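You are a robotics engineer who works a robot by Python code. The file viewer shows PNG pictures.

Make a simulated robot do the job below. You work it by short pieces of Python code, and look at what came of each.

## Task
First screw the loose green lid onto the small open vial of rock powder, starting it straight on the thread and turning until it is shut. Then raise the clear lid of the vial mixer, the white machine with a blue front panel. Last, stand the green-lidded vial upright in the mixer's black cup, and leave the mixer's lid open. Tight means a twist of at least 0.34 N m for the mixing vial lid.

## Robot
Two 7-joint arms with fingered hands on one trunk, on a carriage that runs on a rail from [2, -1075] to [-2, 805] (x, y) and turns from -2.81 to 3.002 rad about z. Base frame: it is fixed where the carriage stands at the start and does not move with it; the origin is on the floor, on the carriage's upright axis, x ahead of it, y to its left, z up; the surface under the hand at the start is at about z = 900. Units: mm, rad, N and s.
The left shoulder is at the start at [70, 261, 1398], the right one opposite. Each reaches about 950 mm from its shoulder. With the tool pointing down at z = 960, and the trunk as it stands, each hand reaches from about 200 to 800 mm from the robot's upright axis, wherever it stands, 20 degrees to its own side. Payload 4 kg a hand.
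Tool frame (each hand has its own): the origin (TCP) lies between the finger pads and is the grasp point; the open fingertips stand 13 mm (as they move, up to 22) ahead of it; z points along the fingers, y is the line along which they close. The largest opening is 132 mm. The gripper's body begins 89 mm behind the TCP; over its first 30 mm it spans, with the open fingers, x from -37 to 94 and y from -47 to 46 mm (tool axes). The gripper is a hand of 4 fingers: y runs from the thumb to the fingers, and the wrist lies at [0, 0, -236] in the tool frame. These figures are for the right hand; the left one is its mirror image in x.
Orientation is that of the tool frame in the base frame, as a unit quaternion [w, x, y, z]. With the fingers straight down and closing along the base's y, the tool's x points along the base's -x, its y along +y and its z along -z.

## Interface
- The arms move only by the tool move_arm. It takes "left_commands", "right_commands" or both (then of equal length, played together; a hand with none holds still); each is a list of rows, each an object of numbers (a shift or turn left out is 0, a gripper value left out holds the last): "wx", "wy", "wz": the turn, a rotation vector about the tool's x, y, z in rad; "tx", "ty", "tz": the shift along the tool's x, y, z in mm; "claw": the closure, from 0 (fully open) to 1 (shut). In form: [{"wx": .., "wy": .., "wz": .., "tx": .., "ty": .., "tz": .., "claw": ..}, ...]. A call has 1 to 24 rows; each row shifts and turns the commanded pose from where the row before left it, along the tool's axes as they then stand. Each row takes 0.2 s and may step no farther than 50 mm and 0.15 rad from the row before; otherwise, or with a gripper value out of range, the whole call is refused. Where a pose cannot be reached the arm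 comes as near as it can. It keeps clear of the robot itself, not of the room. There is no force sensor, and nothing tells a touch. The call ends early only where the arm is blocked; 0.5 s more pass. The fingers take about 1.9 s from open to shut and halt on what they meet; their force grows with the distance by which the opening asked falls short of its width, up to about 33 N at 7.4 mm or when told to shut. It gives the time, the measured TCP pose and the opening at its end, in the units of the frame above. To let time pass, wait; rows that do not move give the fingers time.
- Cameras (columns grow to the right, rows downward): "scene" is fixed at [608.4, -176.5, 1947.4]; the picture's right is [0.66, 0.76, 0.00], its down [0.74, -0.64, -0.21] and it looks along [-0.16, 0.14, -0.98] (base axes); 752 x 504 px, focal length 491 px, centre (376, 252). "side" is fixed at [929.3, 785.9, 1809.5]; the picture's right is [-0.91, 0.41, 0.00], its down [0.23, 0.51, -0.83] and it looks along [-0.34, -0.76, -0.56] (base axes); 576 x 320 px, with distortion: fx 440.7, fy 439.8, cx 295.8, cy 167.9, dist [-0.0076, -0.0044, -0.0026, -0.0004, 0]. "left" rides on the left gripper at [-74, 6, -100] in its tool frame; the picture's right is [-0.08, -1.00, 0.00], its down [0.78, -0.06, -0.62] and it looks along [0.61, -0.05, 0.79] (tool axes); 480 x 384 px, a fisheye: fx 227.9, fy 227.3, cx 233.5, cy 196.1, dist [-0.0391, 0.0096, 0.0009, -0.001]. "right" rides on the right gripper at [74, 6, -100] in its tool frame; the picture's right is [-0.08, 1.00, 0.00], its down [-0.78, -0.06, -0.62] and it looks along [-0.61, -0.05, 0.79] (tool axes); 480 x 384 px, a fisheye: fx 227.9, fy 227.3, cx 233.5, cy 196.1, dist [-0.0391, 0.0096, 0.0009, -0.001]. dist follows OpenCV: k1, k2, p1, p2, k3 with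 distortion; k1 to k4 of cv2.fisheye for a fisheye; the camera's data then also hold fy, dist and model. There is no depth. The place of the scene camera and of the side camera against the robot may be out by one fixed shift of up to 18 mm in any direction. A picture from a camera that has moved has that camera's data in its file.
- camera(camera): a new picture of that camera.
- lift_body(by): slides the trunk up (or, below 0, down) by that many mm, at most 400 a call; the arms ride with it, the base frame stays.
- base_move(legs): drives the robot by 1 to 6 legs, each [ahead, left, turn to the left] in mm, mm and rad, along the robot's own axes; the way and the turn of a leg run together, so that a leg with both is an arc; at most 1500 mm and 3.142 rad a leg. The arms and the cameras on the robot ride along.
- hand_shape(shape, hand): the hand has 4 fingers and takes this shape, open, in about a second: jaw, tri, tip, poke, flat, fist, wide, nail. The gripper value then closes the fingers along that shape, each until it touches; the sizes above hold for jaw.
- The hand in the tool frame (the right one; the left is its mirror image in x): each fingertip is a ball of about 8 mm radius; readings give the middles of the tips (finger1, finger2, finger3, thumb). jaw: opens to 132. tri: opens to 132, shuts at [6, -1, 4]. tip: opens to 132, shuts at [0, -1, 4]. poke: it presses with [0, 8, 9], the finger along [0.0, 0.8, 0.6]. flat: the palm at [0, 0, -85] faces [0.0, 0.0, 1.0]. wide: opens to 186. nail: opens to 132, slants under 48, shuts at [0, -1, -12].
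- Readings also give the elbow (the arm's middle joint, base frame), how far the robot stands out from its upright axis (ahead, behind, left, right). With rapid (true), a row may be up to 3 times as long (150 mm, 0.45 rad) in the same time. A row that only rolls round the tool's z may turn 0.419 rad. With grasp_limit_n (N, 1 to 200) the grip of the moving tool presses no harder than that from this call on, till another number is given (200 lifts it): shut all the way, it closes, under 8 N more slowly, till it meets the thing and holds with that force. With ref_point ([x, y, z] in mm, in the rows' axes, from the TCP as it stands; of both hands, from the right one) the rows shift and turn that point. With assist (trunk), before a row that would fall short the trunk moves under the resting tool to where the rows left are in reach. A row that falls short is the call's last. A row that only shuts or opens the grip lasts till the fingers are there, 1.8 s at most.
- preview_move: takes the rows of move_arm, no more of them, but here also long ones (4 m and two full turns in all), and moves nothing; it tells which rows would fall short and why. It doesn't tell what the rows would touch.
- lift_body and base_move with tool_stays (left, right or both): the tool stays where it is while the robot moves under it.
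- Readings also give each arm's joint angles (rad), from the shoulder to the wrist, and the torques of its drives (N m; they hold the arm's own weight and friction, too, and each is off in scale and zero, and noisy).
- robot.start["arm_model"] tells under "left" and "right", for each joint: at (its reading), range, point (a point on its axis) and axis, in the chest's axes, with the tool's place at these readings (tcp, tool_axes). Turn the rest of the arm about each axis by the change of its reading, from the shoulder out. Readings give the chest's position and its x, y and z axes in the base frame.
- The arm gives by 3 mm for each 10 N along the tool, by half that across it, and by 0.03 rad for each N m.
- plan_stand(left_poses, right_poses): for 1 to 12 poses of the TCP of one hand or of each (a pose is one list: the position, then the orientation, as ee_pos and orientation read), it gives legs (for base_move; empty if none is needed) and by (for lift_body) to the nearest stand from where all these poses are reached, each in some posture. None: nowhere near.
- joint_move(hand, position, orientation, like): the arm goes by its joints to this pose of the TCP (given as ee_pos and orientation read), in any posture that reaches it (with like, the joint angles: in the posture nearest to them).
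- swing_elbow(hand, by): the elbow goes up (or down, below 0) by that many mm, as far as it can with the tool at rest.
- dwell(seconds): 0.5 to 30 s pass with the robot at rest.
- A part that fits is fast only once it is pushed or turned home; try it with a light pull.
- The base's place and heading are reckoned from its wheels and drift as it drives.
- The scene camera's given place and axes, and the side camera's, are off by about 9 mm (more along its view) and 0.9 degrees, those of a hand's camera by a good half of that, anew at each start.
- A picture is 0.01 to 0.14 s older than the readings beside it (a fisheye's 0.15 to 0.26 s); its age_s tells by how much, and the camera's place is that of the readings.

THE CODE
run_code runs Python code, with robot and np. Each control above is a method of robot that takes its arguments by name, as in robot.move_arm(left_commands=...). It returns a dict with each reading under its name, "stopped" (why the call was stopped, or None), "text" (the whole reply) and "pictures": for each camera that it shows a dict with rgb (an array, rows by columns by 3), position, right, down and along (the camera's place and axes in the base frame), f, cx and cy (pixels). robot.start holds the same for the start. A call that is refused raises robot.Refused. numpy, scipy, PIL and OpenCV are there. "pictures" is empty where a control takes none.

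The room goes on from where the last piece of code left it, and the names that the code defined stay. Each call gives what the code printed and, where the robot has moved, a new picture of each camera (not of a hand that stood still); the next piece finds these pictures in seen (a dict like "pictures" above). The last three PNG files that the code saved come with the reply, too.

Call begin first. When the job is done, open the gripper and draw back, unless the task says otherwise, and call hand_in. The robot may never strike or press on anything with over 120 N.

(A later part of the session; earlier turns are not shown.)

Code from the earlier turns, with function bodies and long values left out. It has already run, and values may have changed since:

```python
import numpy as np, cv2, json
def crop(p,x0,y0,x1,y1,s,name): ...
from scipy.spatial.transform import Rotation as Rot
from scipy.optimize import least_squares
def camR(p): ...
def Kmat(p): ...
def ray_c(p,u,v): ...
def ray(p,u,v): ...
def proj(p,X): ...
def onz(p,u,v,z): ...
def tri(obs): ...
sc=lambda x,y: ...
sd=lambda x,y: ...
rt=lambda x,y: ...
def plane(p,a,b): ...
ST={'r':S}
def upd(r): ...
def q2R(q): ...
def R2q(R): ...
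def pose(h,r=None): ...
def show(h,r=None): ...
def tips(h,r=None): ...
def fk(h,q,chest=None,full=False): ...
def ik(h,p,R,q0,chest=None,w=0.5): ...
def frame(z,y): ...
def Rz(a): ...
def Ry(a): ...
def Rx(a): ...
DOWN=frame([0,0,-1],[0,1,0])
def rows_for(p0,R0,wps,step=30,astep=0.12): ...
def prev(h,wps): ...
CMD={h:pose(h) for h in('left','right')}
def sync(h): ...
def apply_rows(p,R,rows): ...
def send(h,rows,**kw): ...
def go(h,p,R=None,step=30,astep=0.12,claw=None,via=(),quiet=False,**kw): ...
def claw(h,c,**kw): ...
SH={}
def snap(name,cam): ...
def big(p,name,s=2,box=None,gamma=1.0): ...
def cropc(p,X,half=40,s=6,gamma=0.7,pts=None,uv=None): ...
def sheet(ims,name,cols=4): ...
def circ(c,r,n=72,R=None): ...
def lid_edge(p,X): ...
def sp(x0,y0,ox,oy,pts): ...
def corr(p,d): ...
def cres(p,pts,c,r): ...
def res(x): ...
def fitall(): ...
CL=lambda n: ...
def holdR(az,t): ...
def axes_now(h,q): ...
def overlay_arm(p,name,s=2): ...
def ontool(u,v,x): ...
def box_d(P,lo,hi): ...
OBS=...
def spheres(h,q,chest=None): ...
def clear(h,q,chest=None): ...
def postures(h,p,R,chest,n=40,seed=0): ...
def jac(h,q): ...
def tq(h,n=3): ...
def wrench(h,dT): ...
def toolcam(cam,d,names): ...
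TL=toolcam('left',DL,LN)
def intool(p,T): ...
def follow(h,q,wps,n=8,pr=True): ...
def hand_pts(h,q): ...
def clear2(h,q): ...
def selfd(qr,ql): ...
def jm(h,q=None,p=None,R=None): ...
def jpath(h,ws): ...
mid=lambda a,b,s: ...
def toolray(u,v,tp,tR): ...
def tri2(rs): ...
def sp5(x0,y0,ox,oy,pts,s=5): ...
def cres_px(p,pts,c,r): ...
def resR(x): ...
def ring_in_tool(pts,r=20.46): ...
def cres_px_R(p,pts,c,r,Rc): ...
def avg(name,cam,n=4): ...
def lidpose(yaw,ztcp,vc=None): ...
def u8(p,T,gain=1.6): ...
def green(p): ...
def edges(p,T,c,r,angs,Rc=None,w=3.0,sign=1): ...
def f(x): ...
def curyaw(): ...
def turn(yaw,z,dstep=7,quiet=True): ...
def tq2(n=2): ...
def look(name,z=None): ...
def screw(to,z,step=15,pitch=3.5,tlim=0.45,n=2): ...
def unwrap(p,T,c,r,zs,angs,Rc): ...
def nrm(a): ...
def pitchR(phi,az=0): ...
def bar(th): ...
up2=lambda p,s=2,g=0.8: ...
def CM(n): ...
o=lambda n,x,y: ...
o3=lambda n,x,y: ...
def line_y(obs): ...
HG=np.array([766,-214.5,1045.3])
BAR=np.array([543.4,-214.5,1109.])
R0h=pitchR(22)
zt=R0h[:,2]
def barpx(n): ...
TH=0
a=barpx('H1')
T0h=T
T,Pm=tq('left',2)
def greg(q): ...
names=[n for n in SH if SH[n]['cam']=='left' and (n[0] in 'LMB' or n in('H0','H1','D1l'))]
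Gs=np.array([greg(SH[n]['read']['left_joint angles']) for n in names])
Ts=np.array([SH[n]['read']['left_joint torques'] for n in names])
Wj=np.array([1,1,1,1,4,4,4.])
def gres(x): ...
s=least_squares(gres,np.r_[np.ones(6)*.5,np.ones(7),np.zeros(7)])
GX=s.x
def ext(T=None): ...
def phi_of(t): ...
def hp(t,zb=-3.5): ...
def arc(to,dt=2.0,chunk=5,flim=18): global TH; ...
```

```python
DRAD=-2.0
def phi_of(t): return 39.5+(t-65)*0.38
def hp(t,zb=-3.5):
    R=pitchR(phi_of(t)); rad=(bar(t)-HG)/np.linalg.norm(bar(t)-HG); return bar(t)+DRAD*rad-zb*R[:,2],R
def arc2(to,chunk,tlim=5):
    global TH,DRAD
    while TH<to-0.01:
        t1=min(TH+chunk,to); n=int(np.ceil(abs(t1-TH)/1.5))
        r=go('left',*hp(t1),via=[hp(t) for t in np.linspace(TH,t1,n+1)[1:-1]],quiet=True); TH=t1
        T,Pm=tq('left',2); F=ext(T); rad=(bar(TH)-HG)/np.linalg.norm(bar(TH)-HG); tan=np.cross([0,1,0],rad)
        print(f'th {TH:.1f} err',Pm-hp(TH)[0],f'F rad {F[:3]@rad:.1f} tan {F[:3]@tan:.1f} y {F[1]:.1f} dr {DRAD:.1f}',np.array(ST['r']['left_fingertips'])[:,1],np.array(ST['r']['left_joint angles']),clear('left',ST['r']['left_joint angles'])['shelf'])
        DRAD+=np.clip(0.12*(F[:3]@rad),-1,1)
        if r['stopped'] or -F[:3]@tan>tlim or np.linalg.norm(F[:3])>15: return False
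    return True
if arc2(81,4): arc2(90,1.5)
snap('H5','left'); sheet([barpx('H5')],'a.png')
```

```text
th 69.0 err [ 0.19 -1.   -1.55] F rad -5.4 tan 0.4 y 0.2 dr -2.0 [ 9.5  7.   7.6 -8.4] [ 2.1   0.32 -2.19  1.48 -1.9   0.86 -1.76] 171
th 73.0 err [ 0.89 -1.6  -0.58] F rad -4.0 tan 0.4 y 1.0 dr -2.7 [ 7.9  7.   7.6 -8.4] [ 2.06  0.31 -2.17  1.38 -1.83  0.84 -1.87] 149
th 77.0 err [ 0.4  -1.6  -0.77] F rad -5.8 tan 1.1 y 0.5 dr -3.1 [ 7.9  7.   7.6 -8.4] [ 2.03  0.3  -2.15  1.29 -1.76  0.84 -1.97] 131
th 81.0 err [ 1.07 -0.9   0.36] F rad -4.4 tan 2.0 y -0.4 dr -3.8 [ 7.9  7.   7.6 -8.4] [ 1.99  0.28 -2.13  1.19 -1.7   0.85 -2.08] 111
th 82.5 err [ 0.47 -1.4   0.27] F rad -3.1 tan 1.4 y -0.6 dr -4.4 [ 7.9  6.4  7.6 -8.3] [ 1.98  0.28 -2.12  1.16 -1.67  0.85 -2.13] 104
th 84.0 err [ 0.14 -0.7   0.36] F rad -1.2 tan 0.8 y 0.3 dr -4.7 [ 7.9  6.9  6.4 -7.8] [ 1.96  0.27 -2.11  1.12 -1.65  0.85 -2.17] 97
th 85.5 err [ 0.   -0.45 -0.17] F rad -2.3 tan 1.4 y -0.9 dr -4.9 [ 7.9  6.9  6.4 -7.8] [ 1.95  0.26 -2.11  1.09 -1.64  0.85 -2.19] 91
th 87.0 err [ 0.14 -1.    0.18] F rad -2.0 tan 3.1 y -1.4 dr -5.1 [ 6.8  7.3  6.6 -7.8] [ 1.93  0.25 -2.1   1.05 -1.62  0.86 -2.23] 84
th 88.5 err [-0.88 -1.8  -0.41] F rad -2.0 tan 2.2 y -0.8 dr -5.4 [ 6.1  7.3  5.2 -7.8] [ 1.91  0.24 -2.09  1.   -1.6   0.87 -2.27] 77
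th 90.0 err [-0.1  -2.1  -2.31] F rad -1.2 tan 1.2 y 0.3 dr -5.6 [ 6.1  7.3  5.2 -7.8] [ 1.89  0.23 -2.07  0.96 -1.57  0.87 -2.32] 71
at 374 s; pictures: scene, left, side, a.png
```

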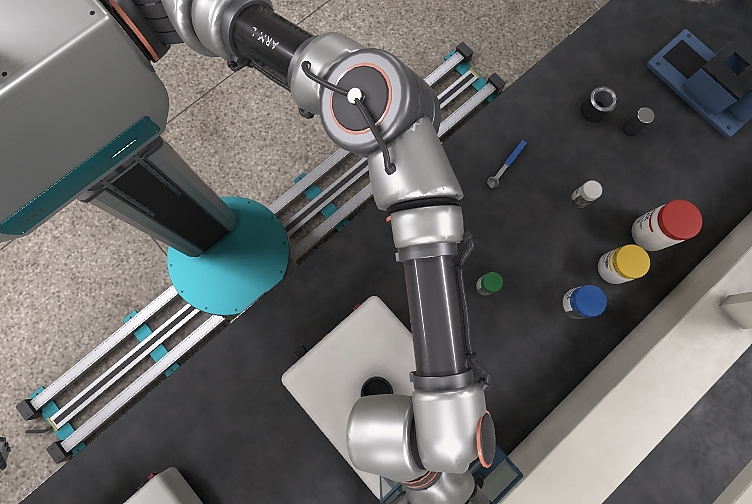

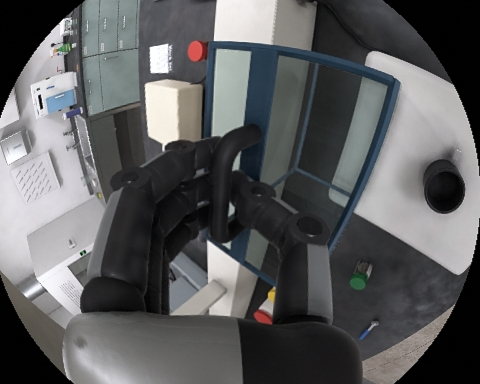

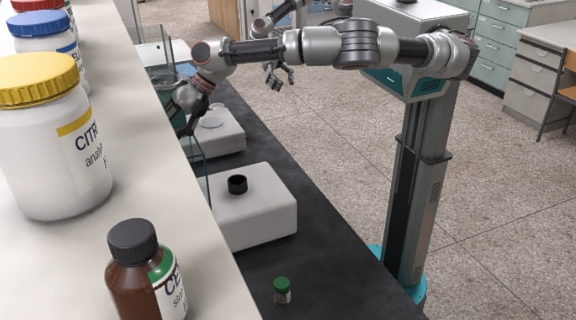

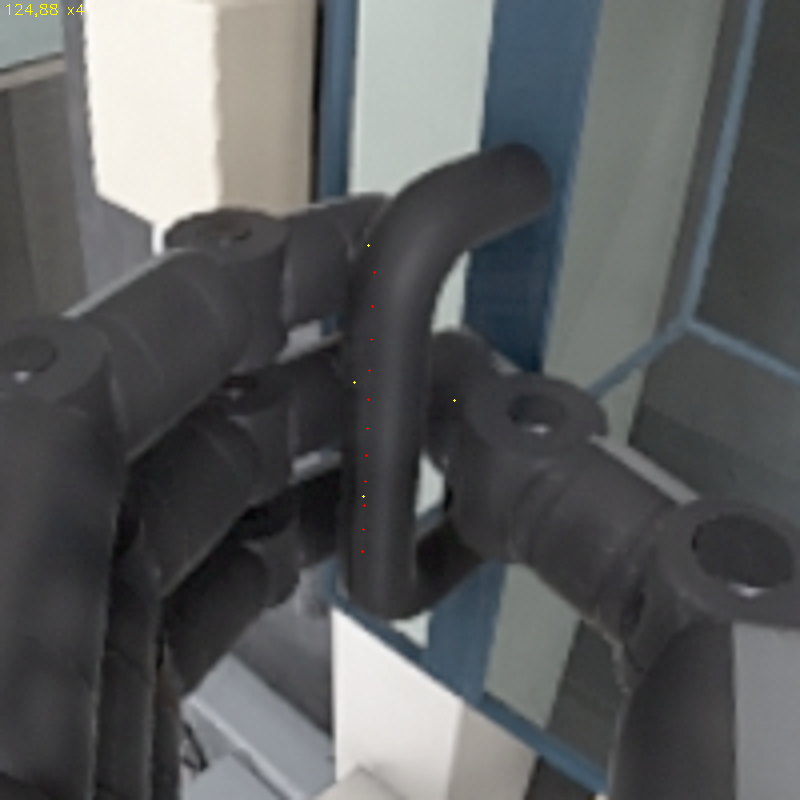

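```python
arc2(100.5,1.5,tlim=2.5)
snap('H6','left'); sheet([barpx('H6')],'a.png')
```

```text
th 91.5 err [-0.85 -0.9   0.1 ] F rad -0.7 tan 3.6 y -2.6 dr -5.8 [ 4.9  7.3  5.2 -7.8] [ 1.88  0.22 -2.07  0.92 -1.56  0.88 -2.35] 67
th 93.0 err [-0.56 -1.45  0.95] F rad -2.1 tan 3.1 y -2.1 dr -5.8 [ 4.9  7.3  5.2 -7.8] [ 1.86  0.21 -2.05  0.87 -1.54  0.89 -2.39] 61
th 94.5 err [-1.15 -0.8   1.31] F rad -1.3 tan 3.2 y -2.8 dr -6.1 [ 4.9  7.3  5.2 -7.8] [ 1.84  0.19 -2.04  0.83 -1.52  0.9  -2.43] 55
th 96.0 err [-1.77 -0.2  -0.05] F rad 0.3 tan 1.8 y -0.6 dr -6.2 [ 4.9  7.3  5.2 -5.6] [ 1.82  0.18 -2.03  0.77 -1.5   0.91 -2.48] 50
th 97.5 err [-1.45 -1.7   0.57] F rad -0.9 tan 2.1 y -0.1 dr -6.2 [ 4.9  7.3  3.6 -5.6] [ 1.8   0.16 -2.02  0.72 -1.48  0.92 -2.51] 46
th 99.0 err [-1.81 -0.2  -0.2 ] F rad 0.2 tan 2.5 y -0.7 dr -6.3 [ 4.9  7.3  3.6 -5.6] [ 1.79  0.14 -2.01  0.68 -1.47  0.92 -2.55] 42
th 100.5 err [ 0.3  -1.5  -0.49] F rad -0.1 tan 3.8 y -0.8 dr -6.3 [ 4.9  7.3  3.6 -5.6] [ 1.76  0.12 -1.99  0.6  -1.45  0.94 -2.6 ] 37
at 386 s; pictures: scene, left, side, a.png
```

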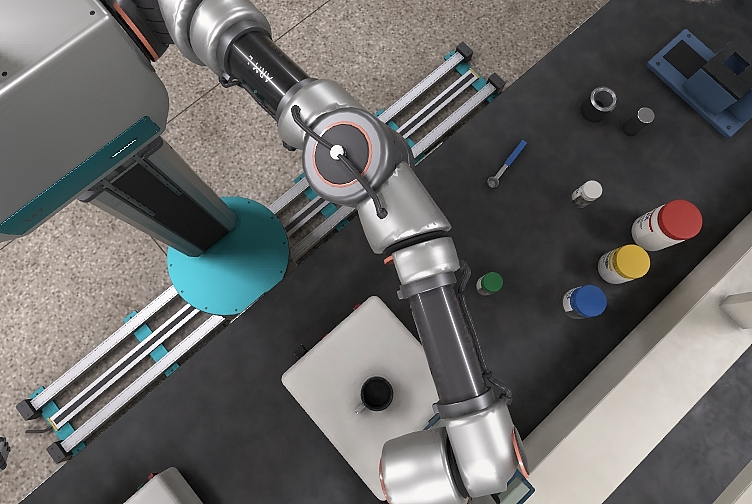

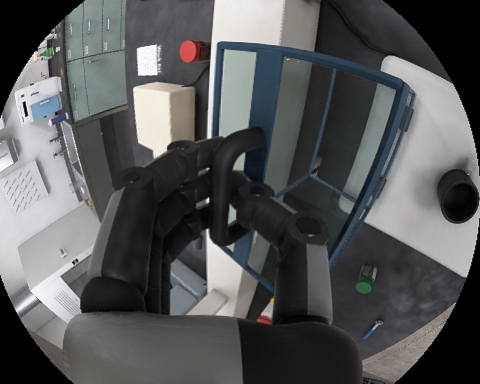

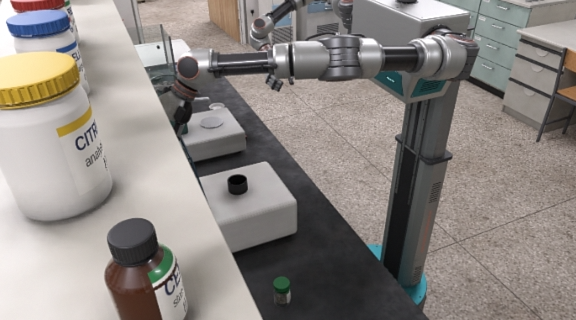

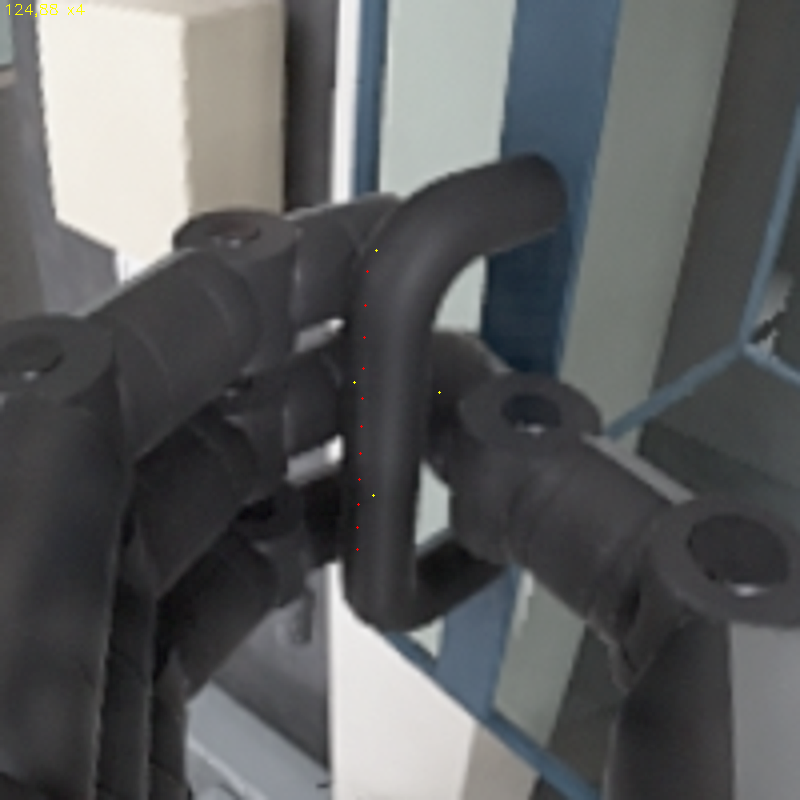

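```python
def hoodang(n,uv1,uv2):
    p=CM(n); out=[]
    for uv,P0_ in((uv1,[569.8,-297.7,1148.5]),(uv2,[571.5,-297.5,1045.])):
        oo,d=ray(p,*uv)
        f=lambda t:np.cross(HG*[1,0,1]+Ry(t[0])@(np.array(P0_)-HG*[1,0,1])-oo,d)
        s=least_squares(f,[100.]); out.append((round(float(s.x[0]),1),round(float(np.linalg.norm(s.fun)),1)))
    return out
print(hoodang('H6',(219,45),(411,87)))
def phi_of(t): return 53.0
ok=arc2(106.5,1.5,tlim=1.5)
p=snap('H7','left'); big(p,'a.png',3,gamma=0.7)
```

```text
[(95.6, 0.9), (97.9, 0.8)]
th 102.0 err [ 0.26 -2.5  -1.29] F rad 1.4 tan -0.7 y -0.3 dr -6.3 [ 4.9  8.3  3.6 -4.7] [ 1.74  0.1  -1.98  0.55 -1.44  0.93 -2.64] 37
th 103.5 err [-2.1  -3.2  -0.35] F rad 3.2 tan -1.1 y -0.1 dr -6.1 [ 4.9  8.3  3.1 -3.8] [ 1.73  0.08 -1.98  0.5  -1.43  0.93 -2.67] 36
th 105.0 err [-3.09 -2.2   1.09] F rad 2.3 tan -3.3 y -1.9 dr -5.7 [ 4.9  8.3  3.1 -3.8] [ 1.71  0.06 -1.97  0.45 -1.42  0.94 -2.7 ] 36
at 390 s; pictures: scene, left, side, a.png
```

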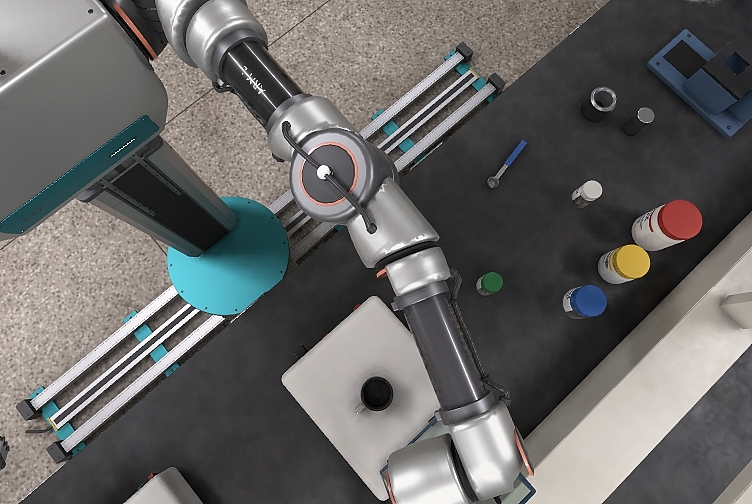

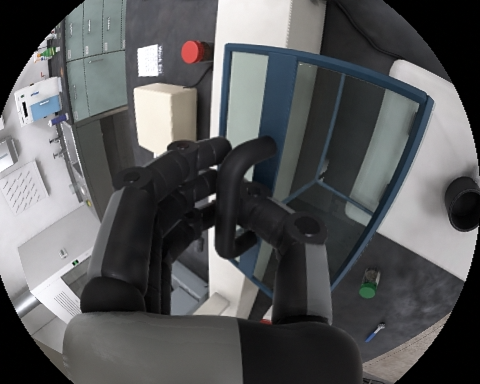

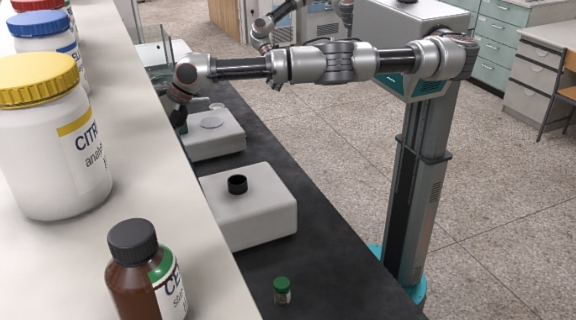

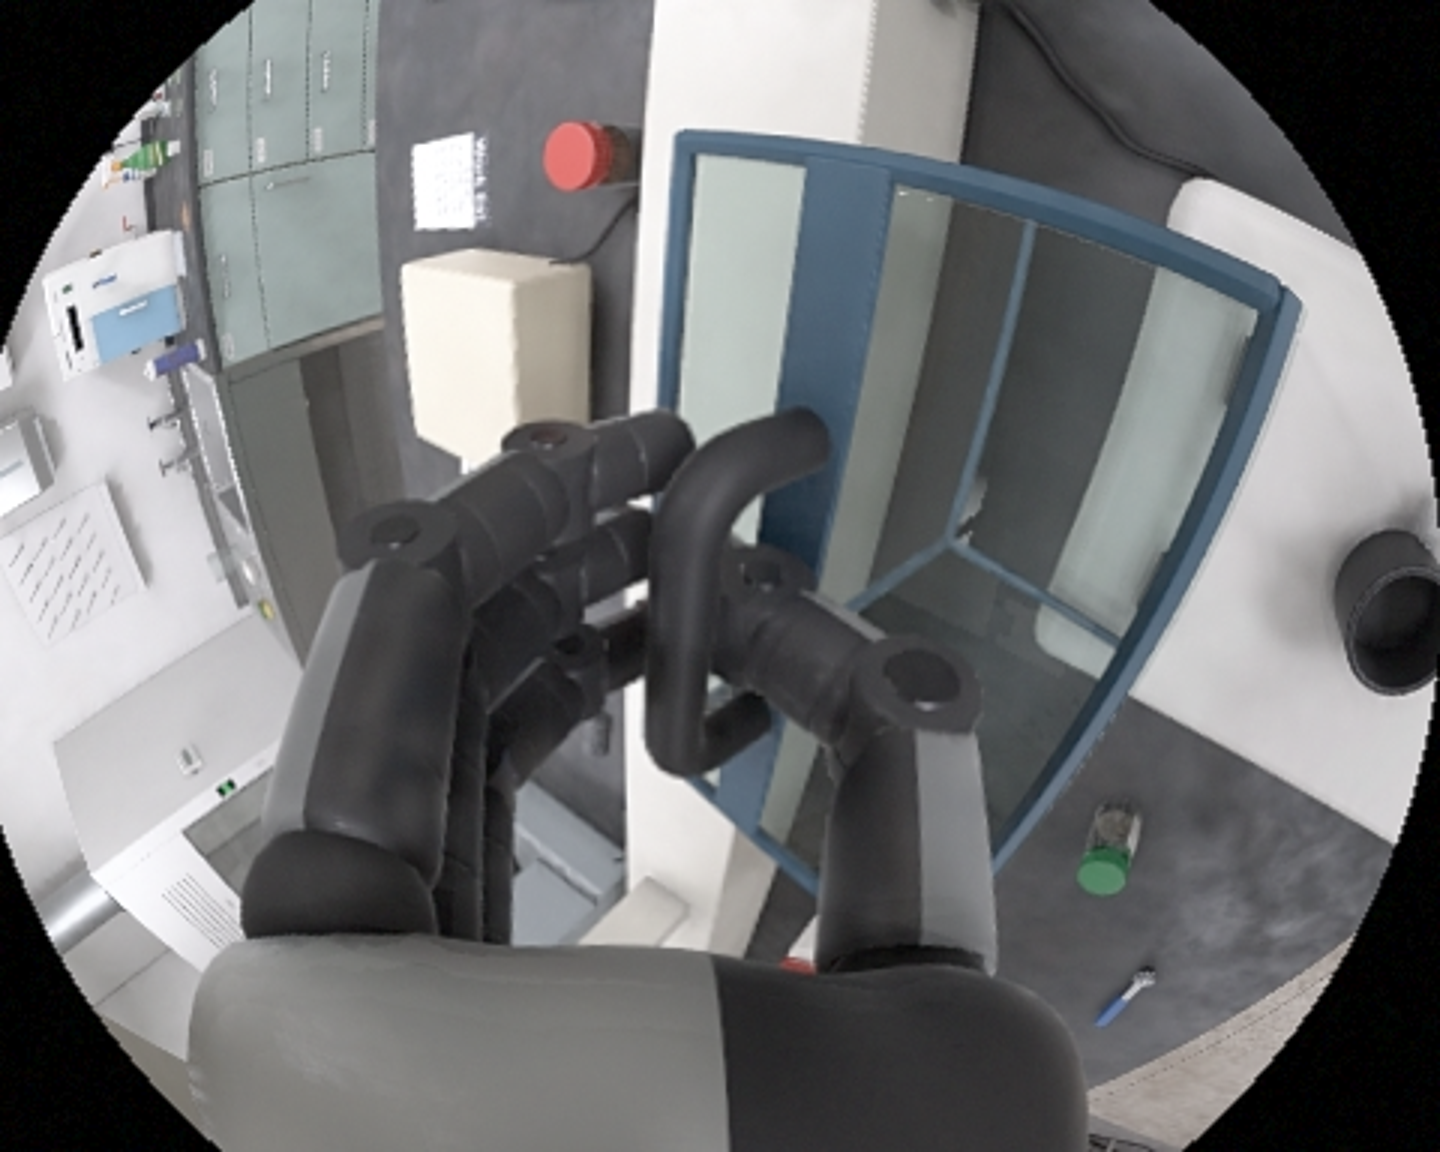

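```python
print(hoodang('H7',(227,45),(431,96)))
DRAD=-5.5
def phi_of(t): return 53+(105-t)*0.5
r=go('left',*hp(100),via=[hp(t) for t in (103.5,102,101)]); T,Pm=tq('left',1); print(ext(T))
p1,R1=CMD['left']
r=go('left',p1-5*R1[:,2],R1,step=2.5); claw('left',0.895); T,Pm=tq('left',1); print(ext(T)); snap('H8','left'); a=barpx('H8')
for d in (10,15,20,30):
    r=go('left',p1-d*R1[:,2],R1,step=2.5,quiet=True); T,Pm=tq('left',1); F=ext(T); print(d,F)
    if np.linalg.norm(F[:3])>9: break
snap('H9','left'); sheet([a,barpx('H9')],'a.png')
```

```text
[(97.2, 0.0), (99.6, 1.7)]
left at [ 869.6 -216.8 1242.6] err [ 2.64 -2.3  -3.03] rot err deg [ 0.41 -0.06 -0.21] open 0.0 q [1.744, 0.087, -1.969, 0.518, -1.417, 0.988, -2.676] chest z 1400.2
[ 8.23 -3.27 -2.25  0.39  0.91  0.3 ]
left at [ 866.1 -216.1 1245.1] err [ 1.97 -1.6  -4.65] rot err deg [ 0.23 -0.24 -0.18] open 0.0 q [1.754, 0.096, -1.97, 0.543, -1.422, 0.988, -2.658] chest z 1400.2
left opening 15.3 [[-22.7, 15.7, 5.6], [-0.1, 14.5, 5.1], [22.6, 15.1, 4.7], [-0.2, -12.1, 1.4]]
[ 8.6  -2.69  4.54  0.04 -0.15  0.07]
10 [ 8.49 -1.8   2.48  0.01  0.03  0.02]
at 396 s; pictures: scene, left, side, a.png
```

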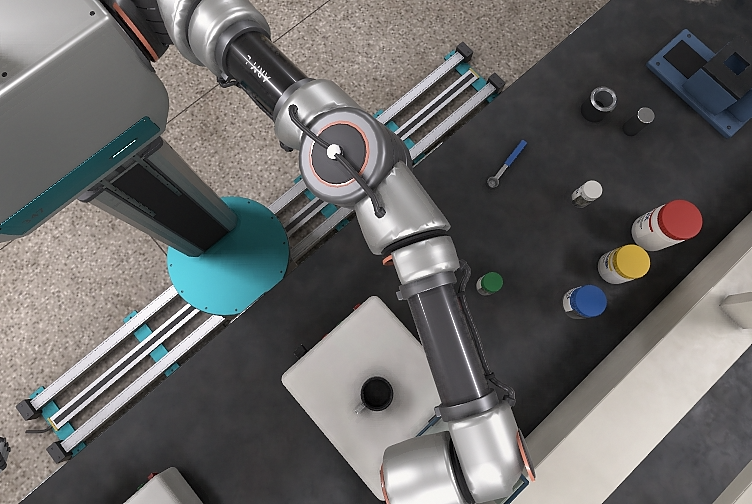

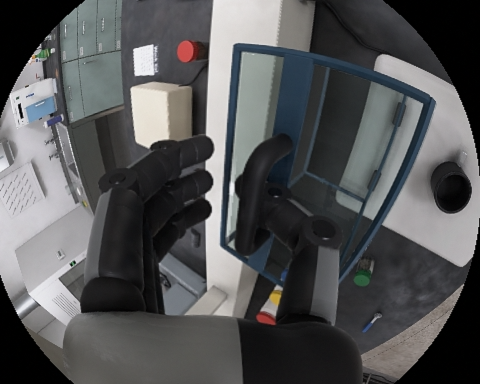

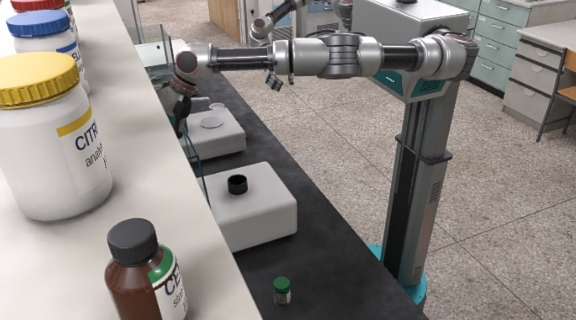

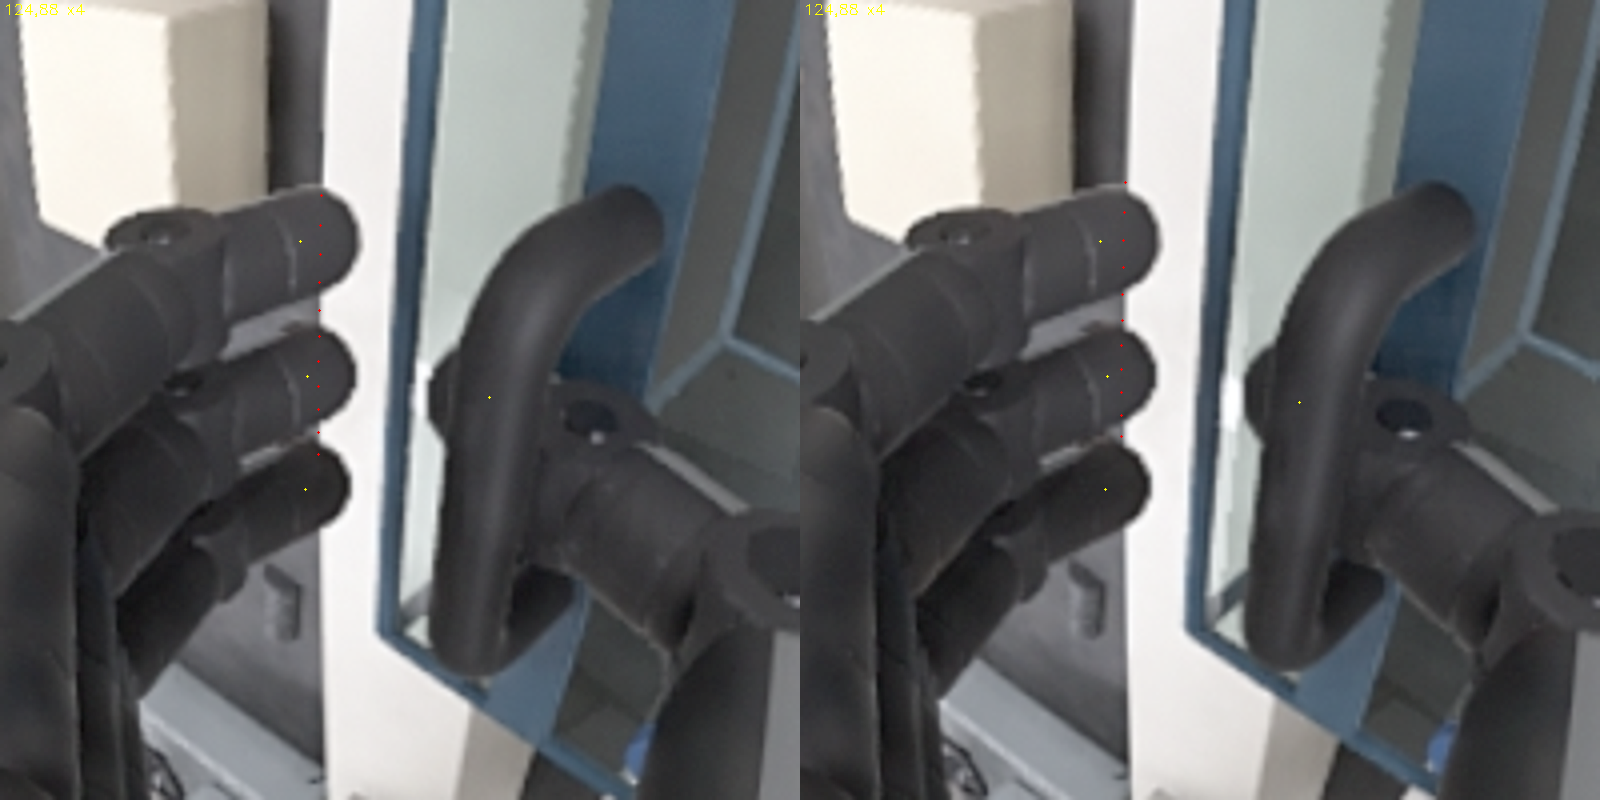

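```python
p=avg('H10','left',3); p['rgb']=p['rgb'].astype(np.uint8); big(p,'a.png',3,gamma=0.6)
print(hoodang('H10',(237,48),(432,101)))
print(ST['r']['left_fingertips'],ST['r']['left_ee_pos'],CMD['left'][0],ext())
def tl_on_x(u,v,x):
    oo,d=ray(TL,u,v); return oo+d*(x-oo[0])/d[0]
c=lambda x,y:(124+(x-800+.5)/4-.5,88+(y+.5)/4-.5)
print('DIP',tl_on_x(*c(1404,417),-10),'PIP',tl_on_x(*c(1585,565),-11))
print('legR root',tl_on_x(*c(1440,220),-34),'bar end',tl_on_x(*c(1283,635),30),'legL root',tl_on_x(*c(1355,590),36))
```

```text
[(92.0, 1.2), (93.2, 0.4)]
[[-22.7, 15.7, 5.6], [-0.1, 14.5, 5.1], [22.6, 15.1, 4.7], [0.4, -14.6, 2.1]] [864.6, -217.0, 1256.3] [ 861.3  -214.5  1253.87] [ 8.49 -1.8   2.48  0.01  0.03  0.02]
DIP [-10.   -26.4  -13.89] PIP [-11.   -43.94 -41.07]
legR root [-34.   -28.45  -3.45] bar end [ 30.   -14.75 -18.65] legL root [ 36.   -28.65  -3.1 ]
at 396 s; pictures: a.png
```

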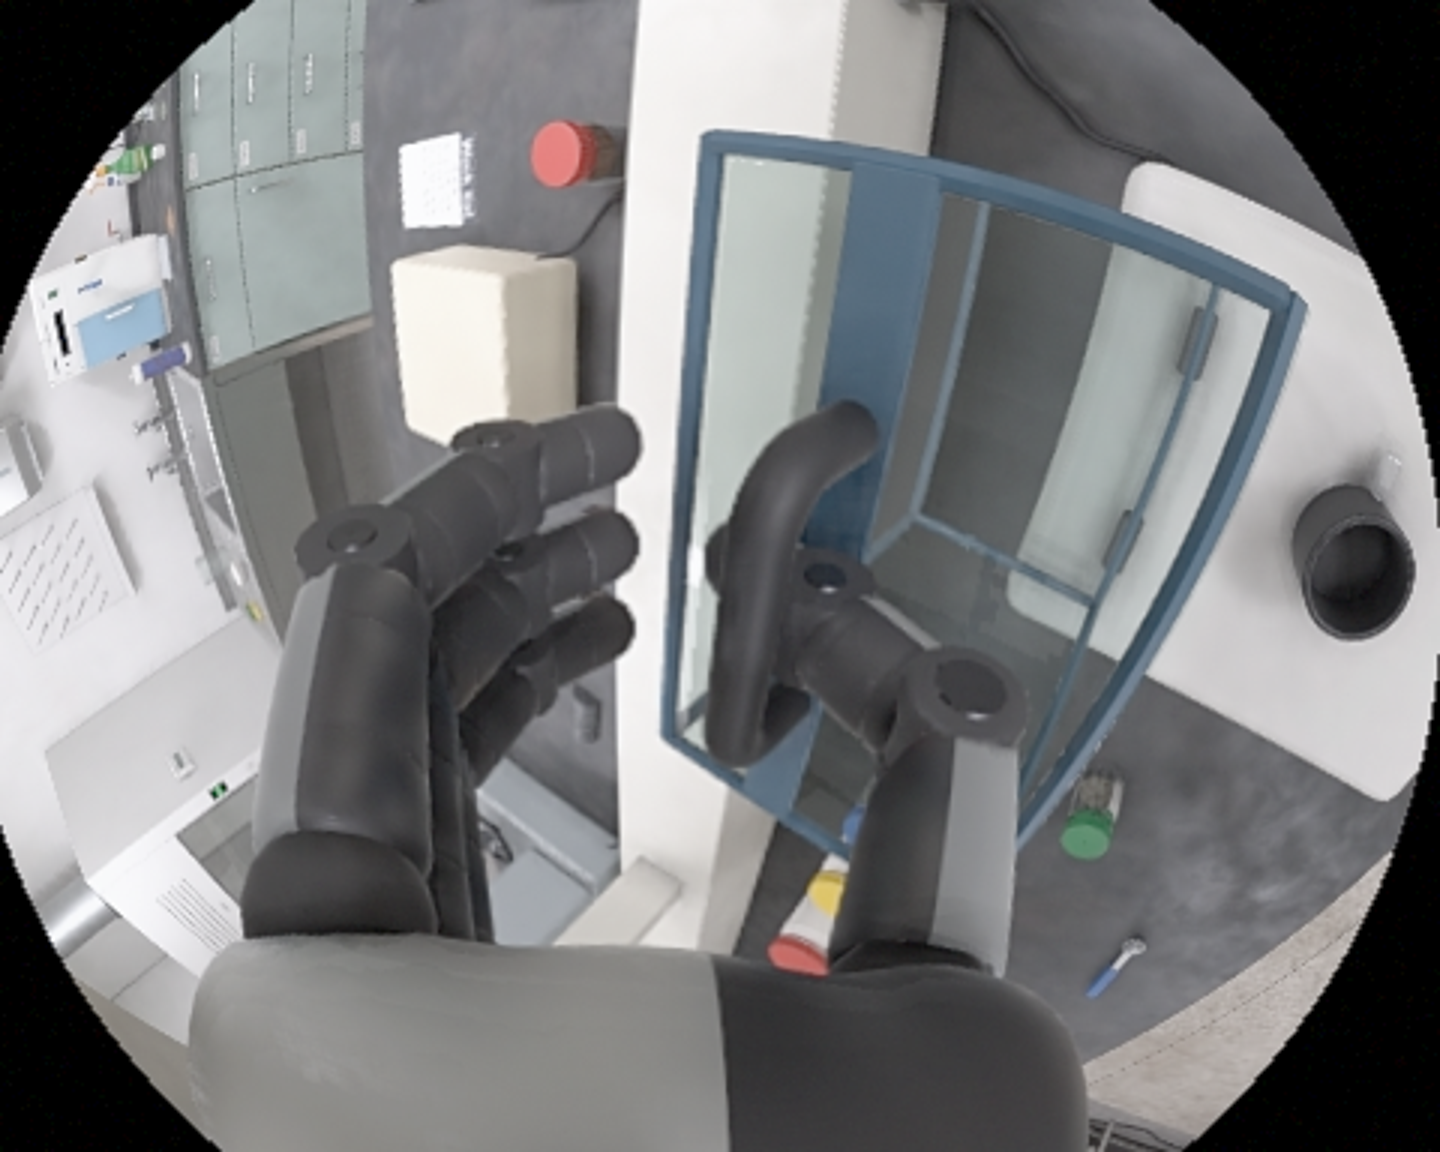

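```python
p0,R0=CMD['left']; cpt=np.array([0,-22,-12.]); C0=p0+R0@cpt
def hp2(dth,dphi,back=0,upm=0):
    C=HG+Ry(dth)@(C0-HG); R=Ry(dphi)@R0; th=92.5+dth
    t=Ry(th)@np.array([0,0,1.]); n=Ry(th)@np.array([-1.,0,0])
    return C-R@cpt-back*t+upm*n,R
ims=[]
for a in ((2,0),(4.2,0),(4.2,-5),(4.2,-10)):
    r=go('left',*hp2(*a),step=3,astep=0.025,quiet=True); T,Pm=tq('left',1); print(a,ext(T),ST['r']['left_fingertips'][3])
snap('H11','left'); ims.append(barpx('H11'))
for b in (4,8):
    r=go('left',*hp2(4.2,-10,b,0.1*b),step=2,quiet=True); T,Pm=tq('left',1); print(b,ext(T),ST['r']['left_fingertips'][3])
snap('H12','left'); ims.append(barpx('H12')); sheet(ims,'a.png')
```

```text
(2, 0) [ 4.41 -1.68  2.55  0.05 -0.02  0.1 ] [0.0, -16.3, 2.5]
(4.2, 0) [ 2.8  -1.24  2.6   0.06 -0.15  0.09] [0.0, -16.3, 2.5]
(4.2, -5) [ 6.38 -2.85  1.42  0.3   0.63  0.27] [0.3, -15.7, 3.9]
(4.2, -10) [ 1.16 -1.37  2.49 -0.05 -0.    0.03] [-0.3, -15.2, 3.7]
4 [ 4.09 -1.19  2.18 -0.05 -0.02  0.02] [0.0, -16.9, 2.9]
8 [ 1.35 -0.53  3.27 -0.07 -0.04 -0.01] [0.1, -16.8, 4.0]
at 406 s; pictures: scene, left, side, a.png
```

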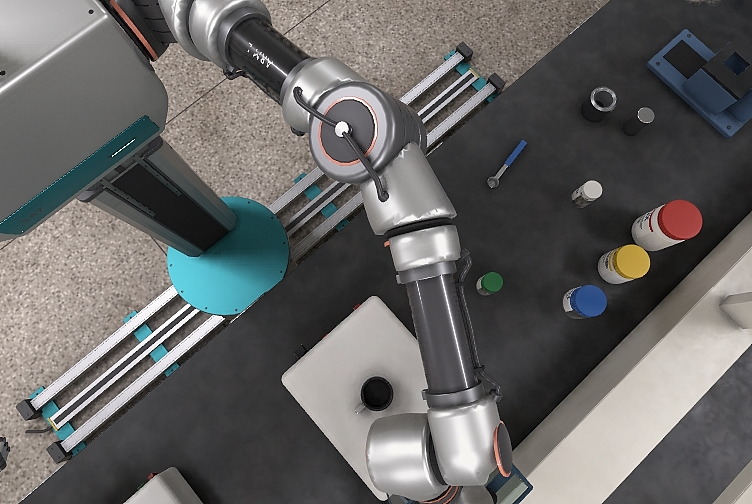

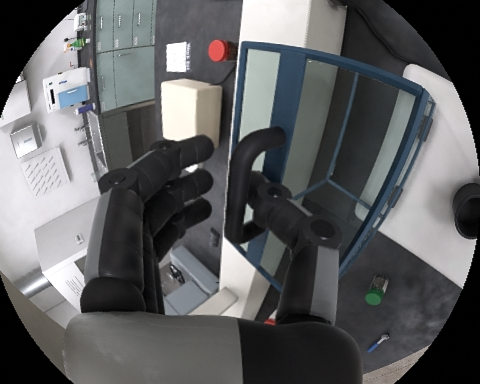

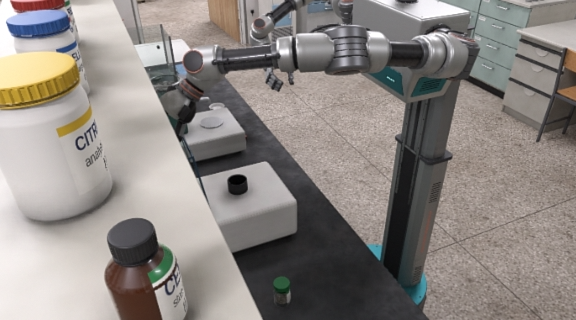

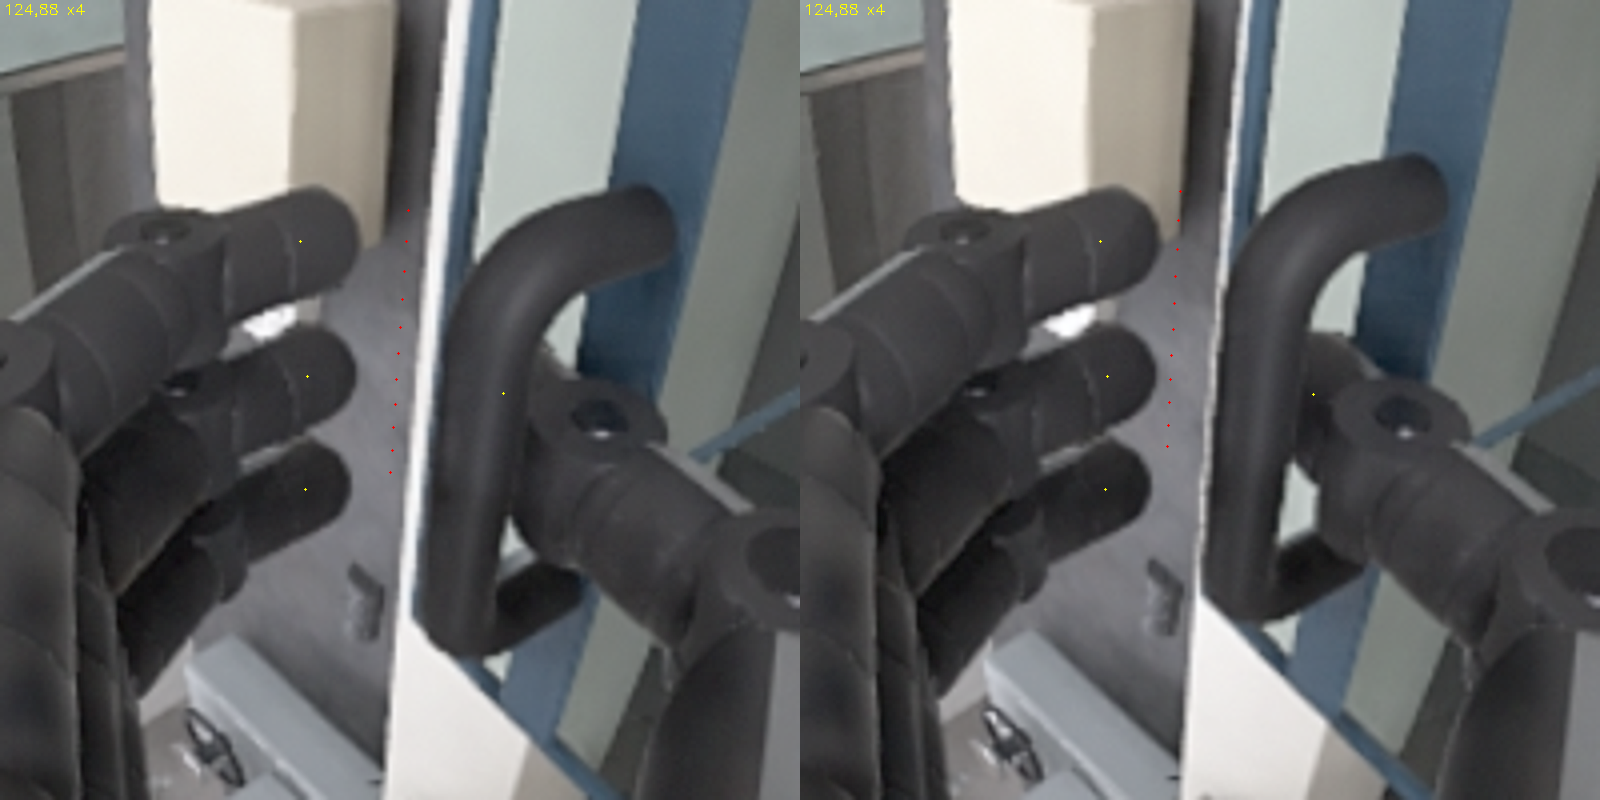

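```python
ims=[]
r=go('left',*hp2(4.2,-10,19,1.6),step=2.5,quiet=True); T,Pm=tq('left',1); print(ext(T)); snap('H13','left'); ims.append(barpx('H13'))
p1,R1=CMD['left']
r=go('left',p1-25*R1[:,2],R1,step=3,quiet=True); T,Pm=tq('left',1); print(ext(T)); snap('H14','left'); ims.append(barpx('H14'))
sheet(ims,'a.png')
```

```text
[ 0.92  0.07  2.43 -0.1  -0.03 -0.06]
[-0.53  1.04  0.4  -0.15 -0.01 -0.07]
at 410 s; pictures: scene, left, side, a.png
```

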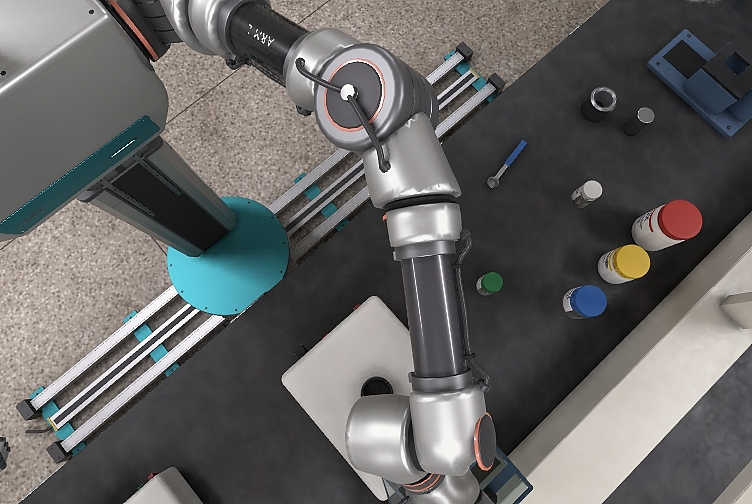

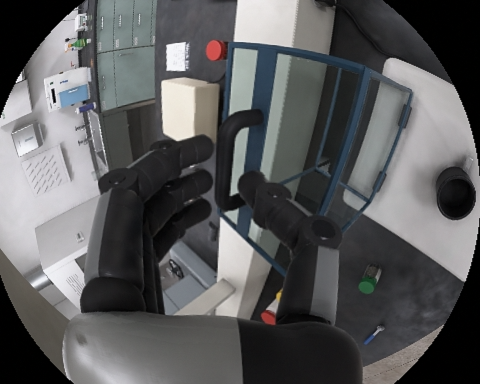

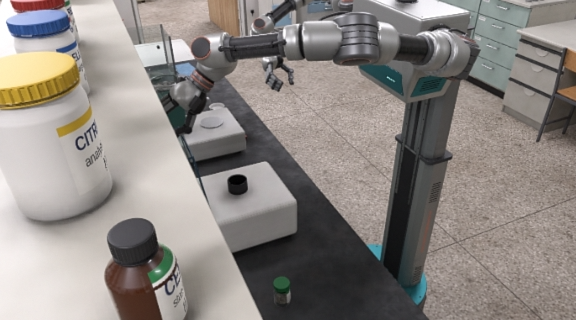

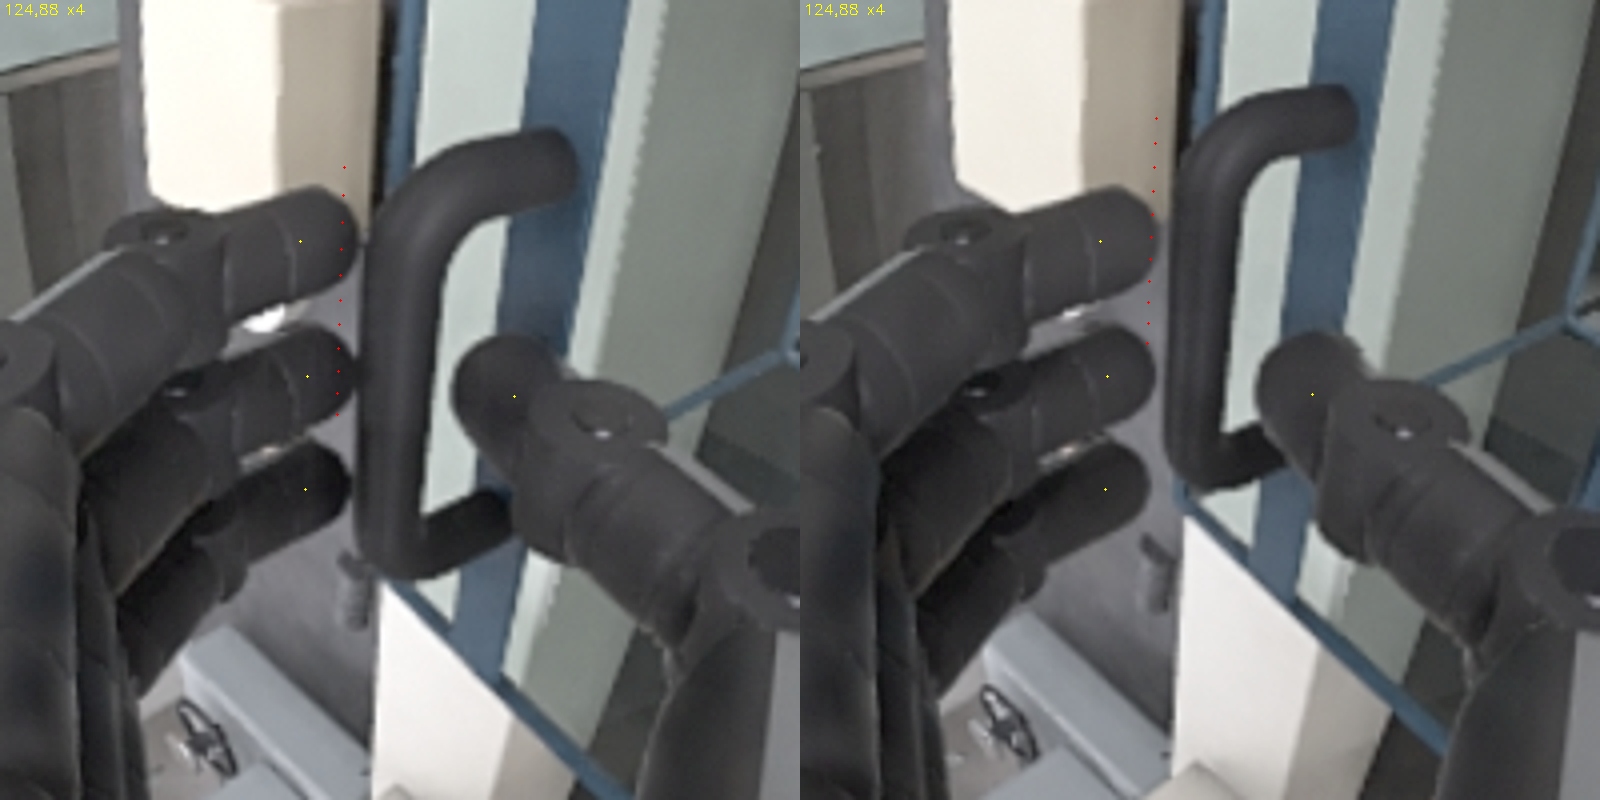

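```python
OBS['hood']=(np.array([760,-300,1040.]),np.array([930,-130,1265.]))
p1,R1=CMD['left']
r=go('left',[700,-214,1320],pitchR(50),via=[(p1-60*R1[:,2],R1)],claw=0.6)
r=go('left',[620,-200,1230],pitchR(90),via=[([630,-200,1290],pitchR(75))])
views=[('N1',[640,-214,1140],Rz(-80)@DOWN,[]),('N2',[650,-214,1140],Rz(90)@DOWN,[([630,-214,1150],Rz(0)@DOWN)]),('N3',[660,-214,1140],Rz(180)@DOWN,[]),('N4',[660,-214,1100],Rz(180)@DOWN,[])]
for nm,pp,R,via in views:
    r=go('left',pp,R,via=via,astep=0.14); print(clear2('left',r['left_joint angles']))
    if r['stopped']: break
    robot.dwell(seconds=0.5); snap(nm,'left')
CUP=np.array([661.9,-214.3,1069.])
sheet([cropc(CM(n),CUP-[0,0,10],half=75,s=6,gamma=0.5,pts=[(circ(CUP,26,36),(255,0,0))]) for n in('N1','N2','N3','N4')],'a.png',2)
```

```text
left at [ 698.  -214.8 1318. ] err [-2.  -0.8 -2. ] rot err deg [ 0.31  0.05 -0.15] open 51.9 q [2.197, 0.382, -2.136, 1.522, -1.62, 0.979, -1.972] chest z 1400.4
left at [ 619.5 -202.  1230.8] err [-0.5 -2.   0.8] rot err deg [0.41 0.41 0.16] open 52.3 q [1.965, 0.368, -2.093, 1.26, -1.096, 1.365, -2.398] chest z 1400.4
left at [ 641.4 -214.1 1140.6] err [ 1.4 -0.1  0.6] rot err deg [ 0.46  0.37 -0.02] open 52.3 q [1.827, 0.295, -2.154, 1.162, -1.122, 1.237, -2.251] chest z 1399.4
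{'table': 234, 'mixer': 85, 'hood': 14, 'shelf': 135}
left at [ 649.2 -214.6 1139.2] err [-0.8 -0.6 -0.8] rot err deg [0.08 0.41 0.16] open 52.3 q [1.838, 0.269, -2.206, 1.126, -1.063, 1.213, 0.679] chest z 1400.8
{'table': 233, 'mixer': 84, 'hood': 26, 'shelf': 131}
left at [ 659.7 -214.7 1139.6] err [-0.3 -0.7 -0.4] rot err deg [0.11 0.34 0.11] open 52.3 q [1.808, 0.262, -2.171, 1.068, -1.084, 1.243, 2.224] chest z 1401.0
{'table': 233, 'mixer': 84, 'hood': 58, 'shelf': 124}
left at [ 658.1 -213.  1099.9] err [-1.9  1.  -0.1] rot err deg [0.11 0.34 0.  ] open 52.3 q [1.747, 0.251, -2.185, 1.049, -1.108, 1.19, 2.222] chest z 1401.1
{'table': 194, 'mixer': 45, 'hood': 48, 'shelf': 153}
at 425 s; pictures: scene, left, side, a.png
```

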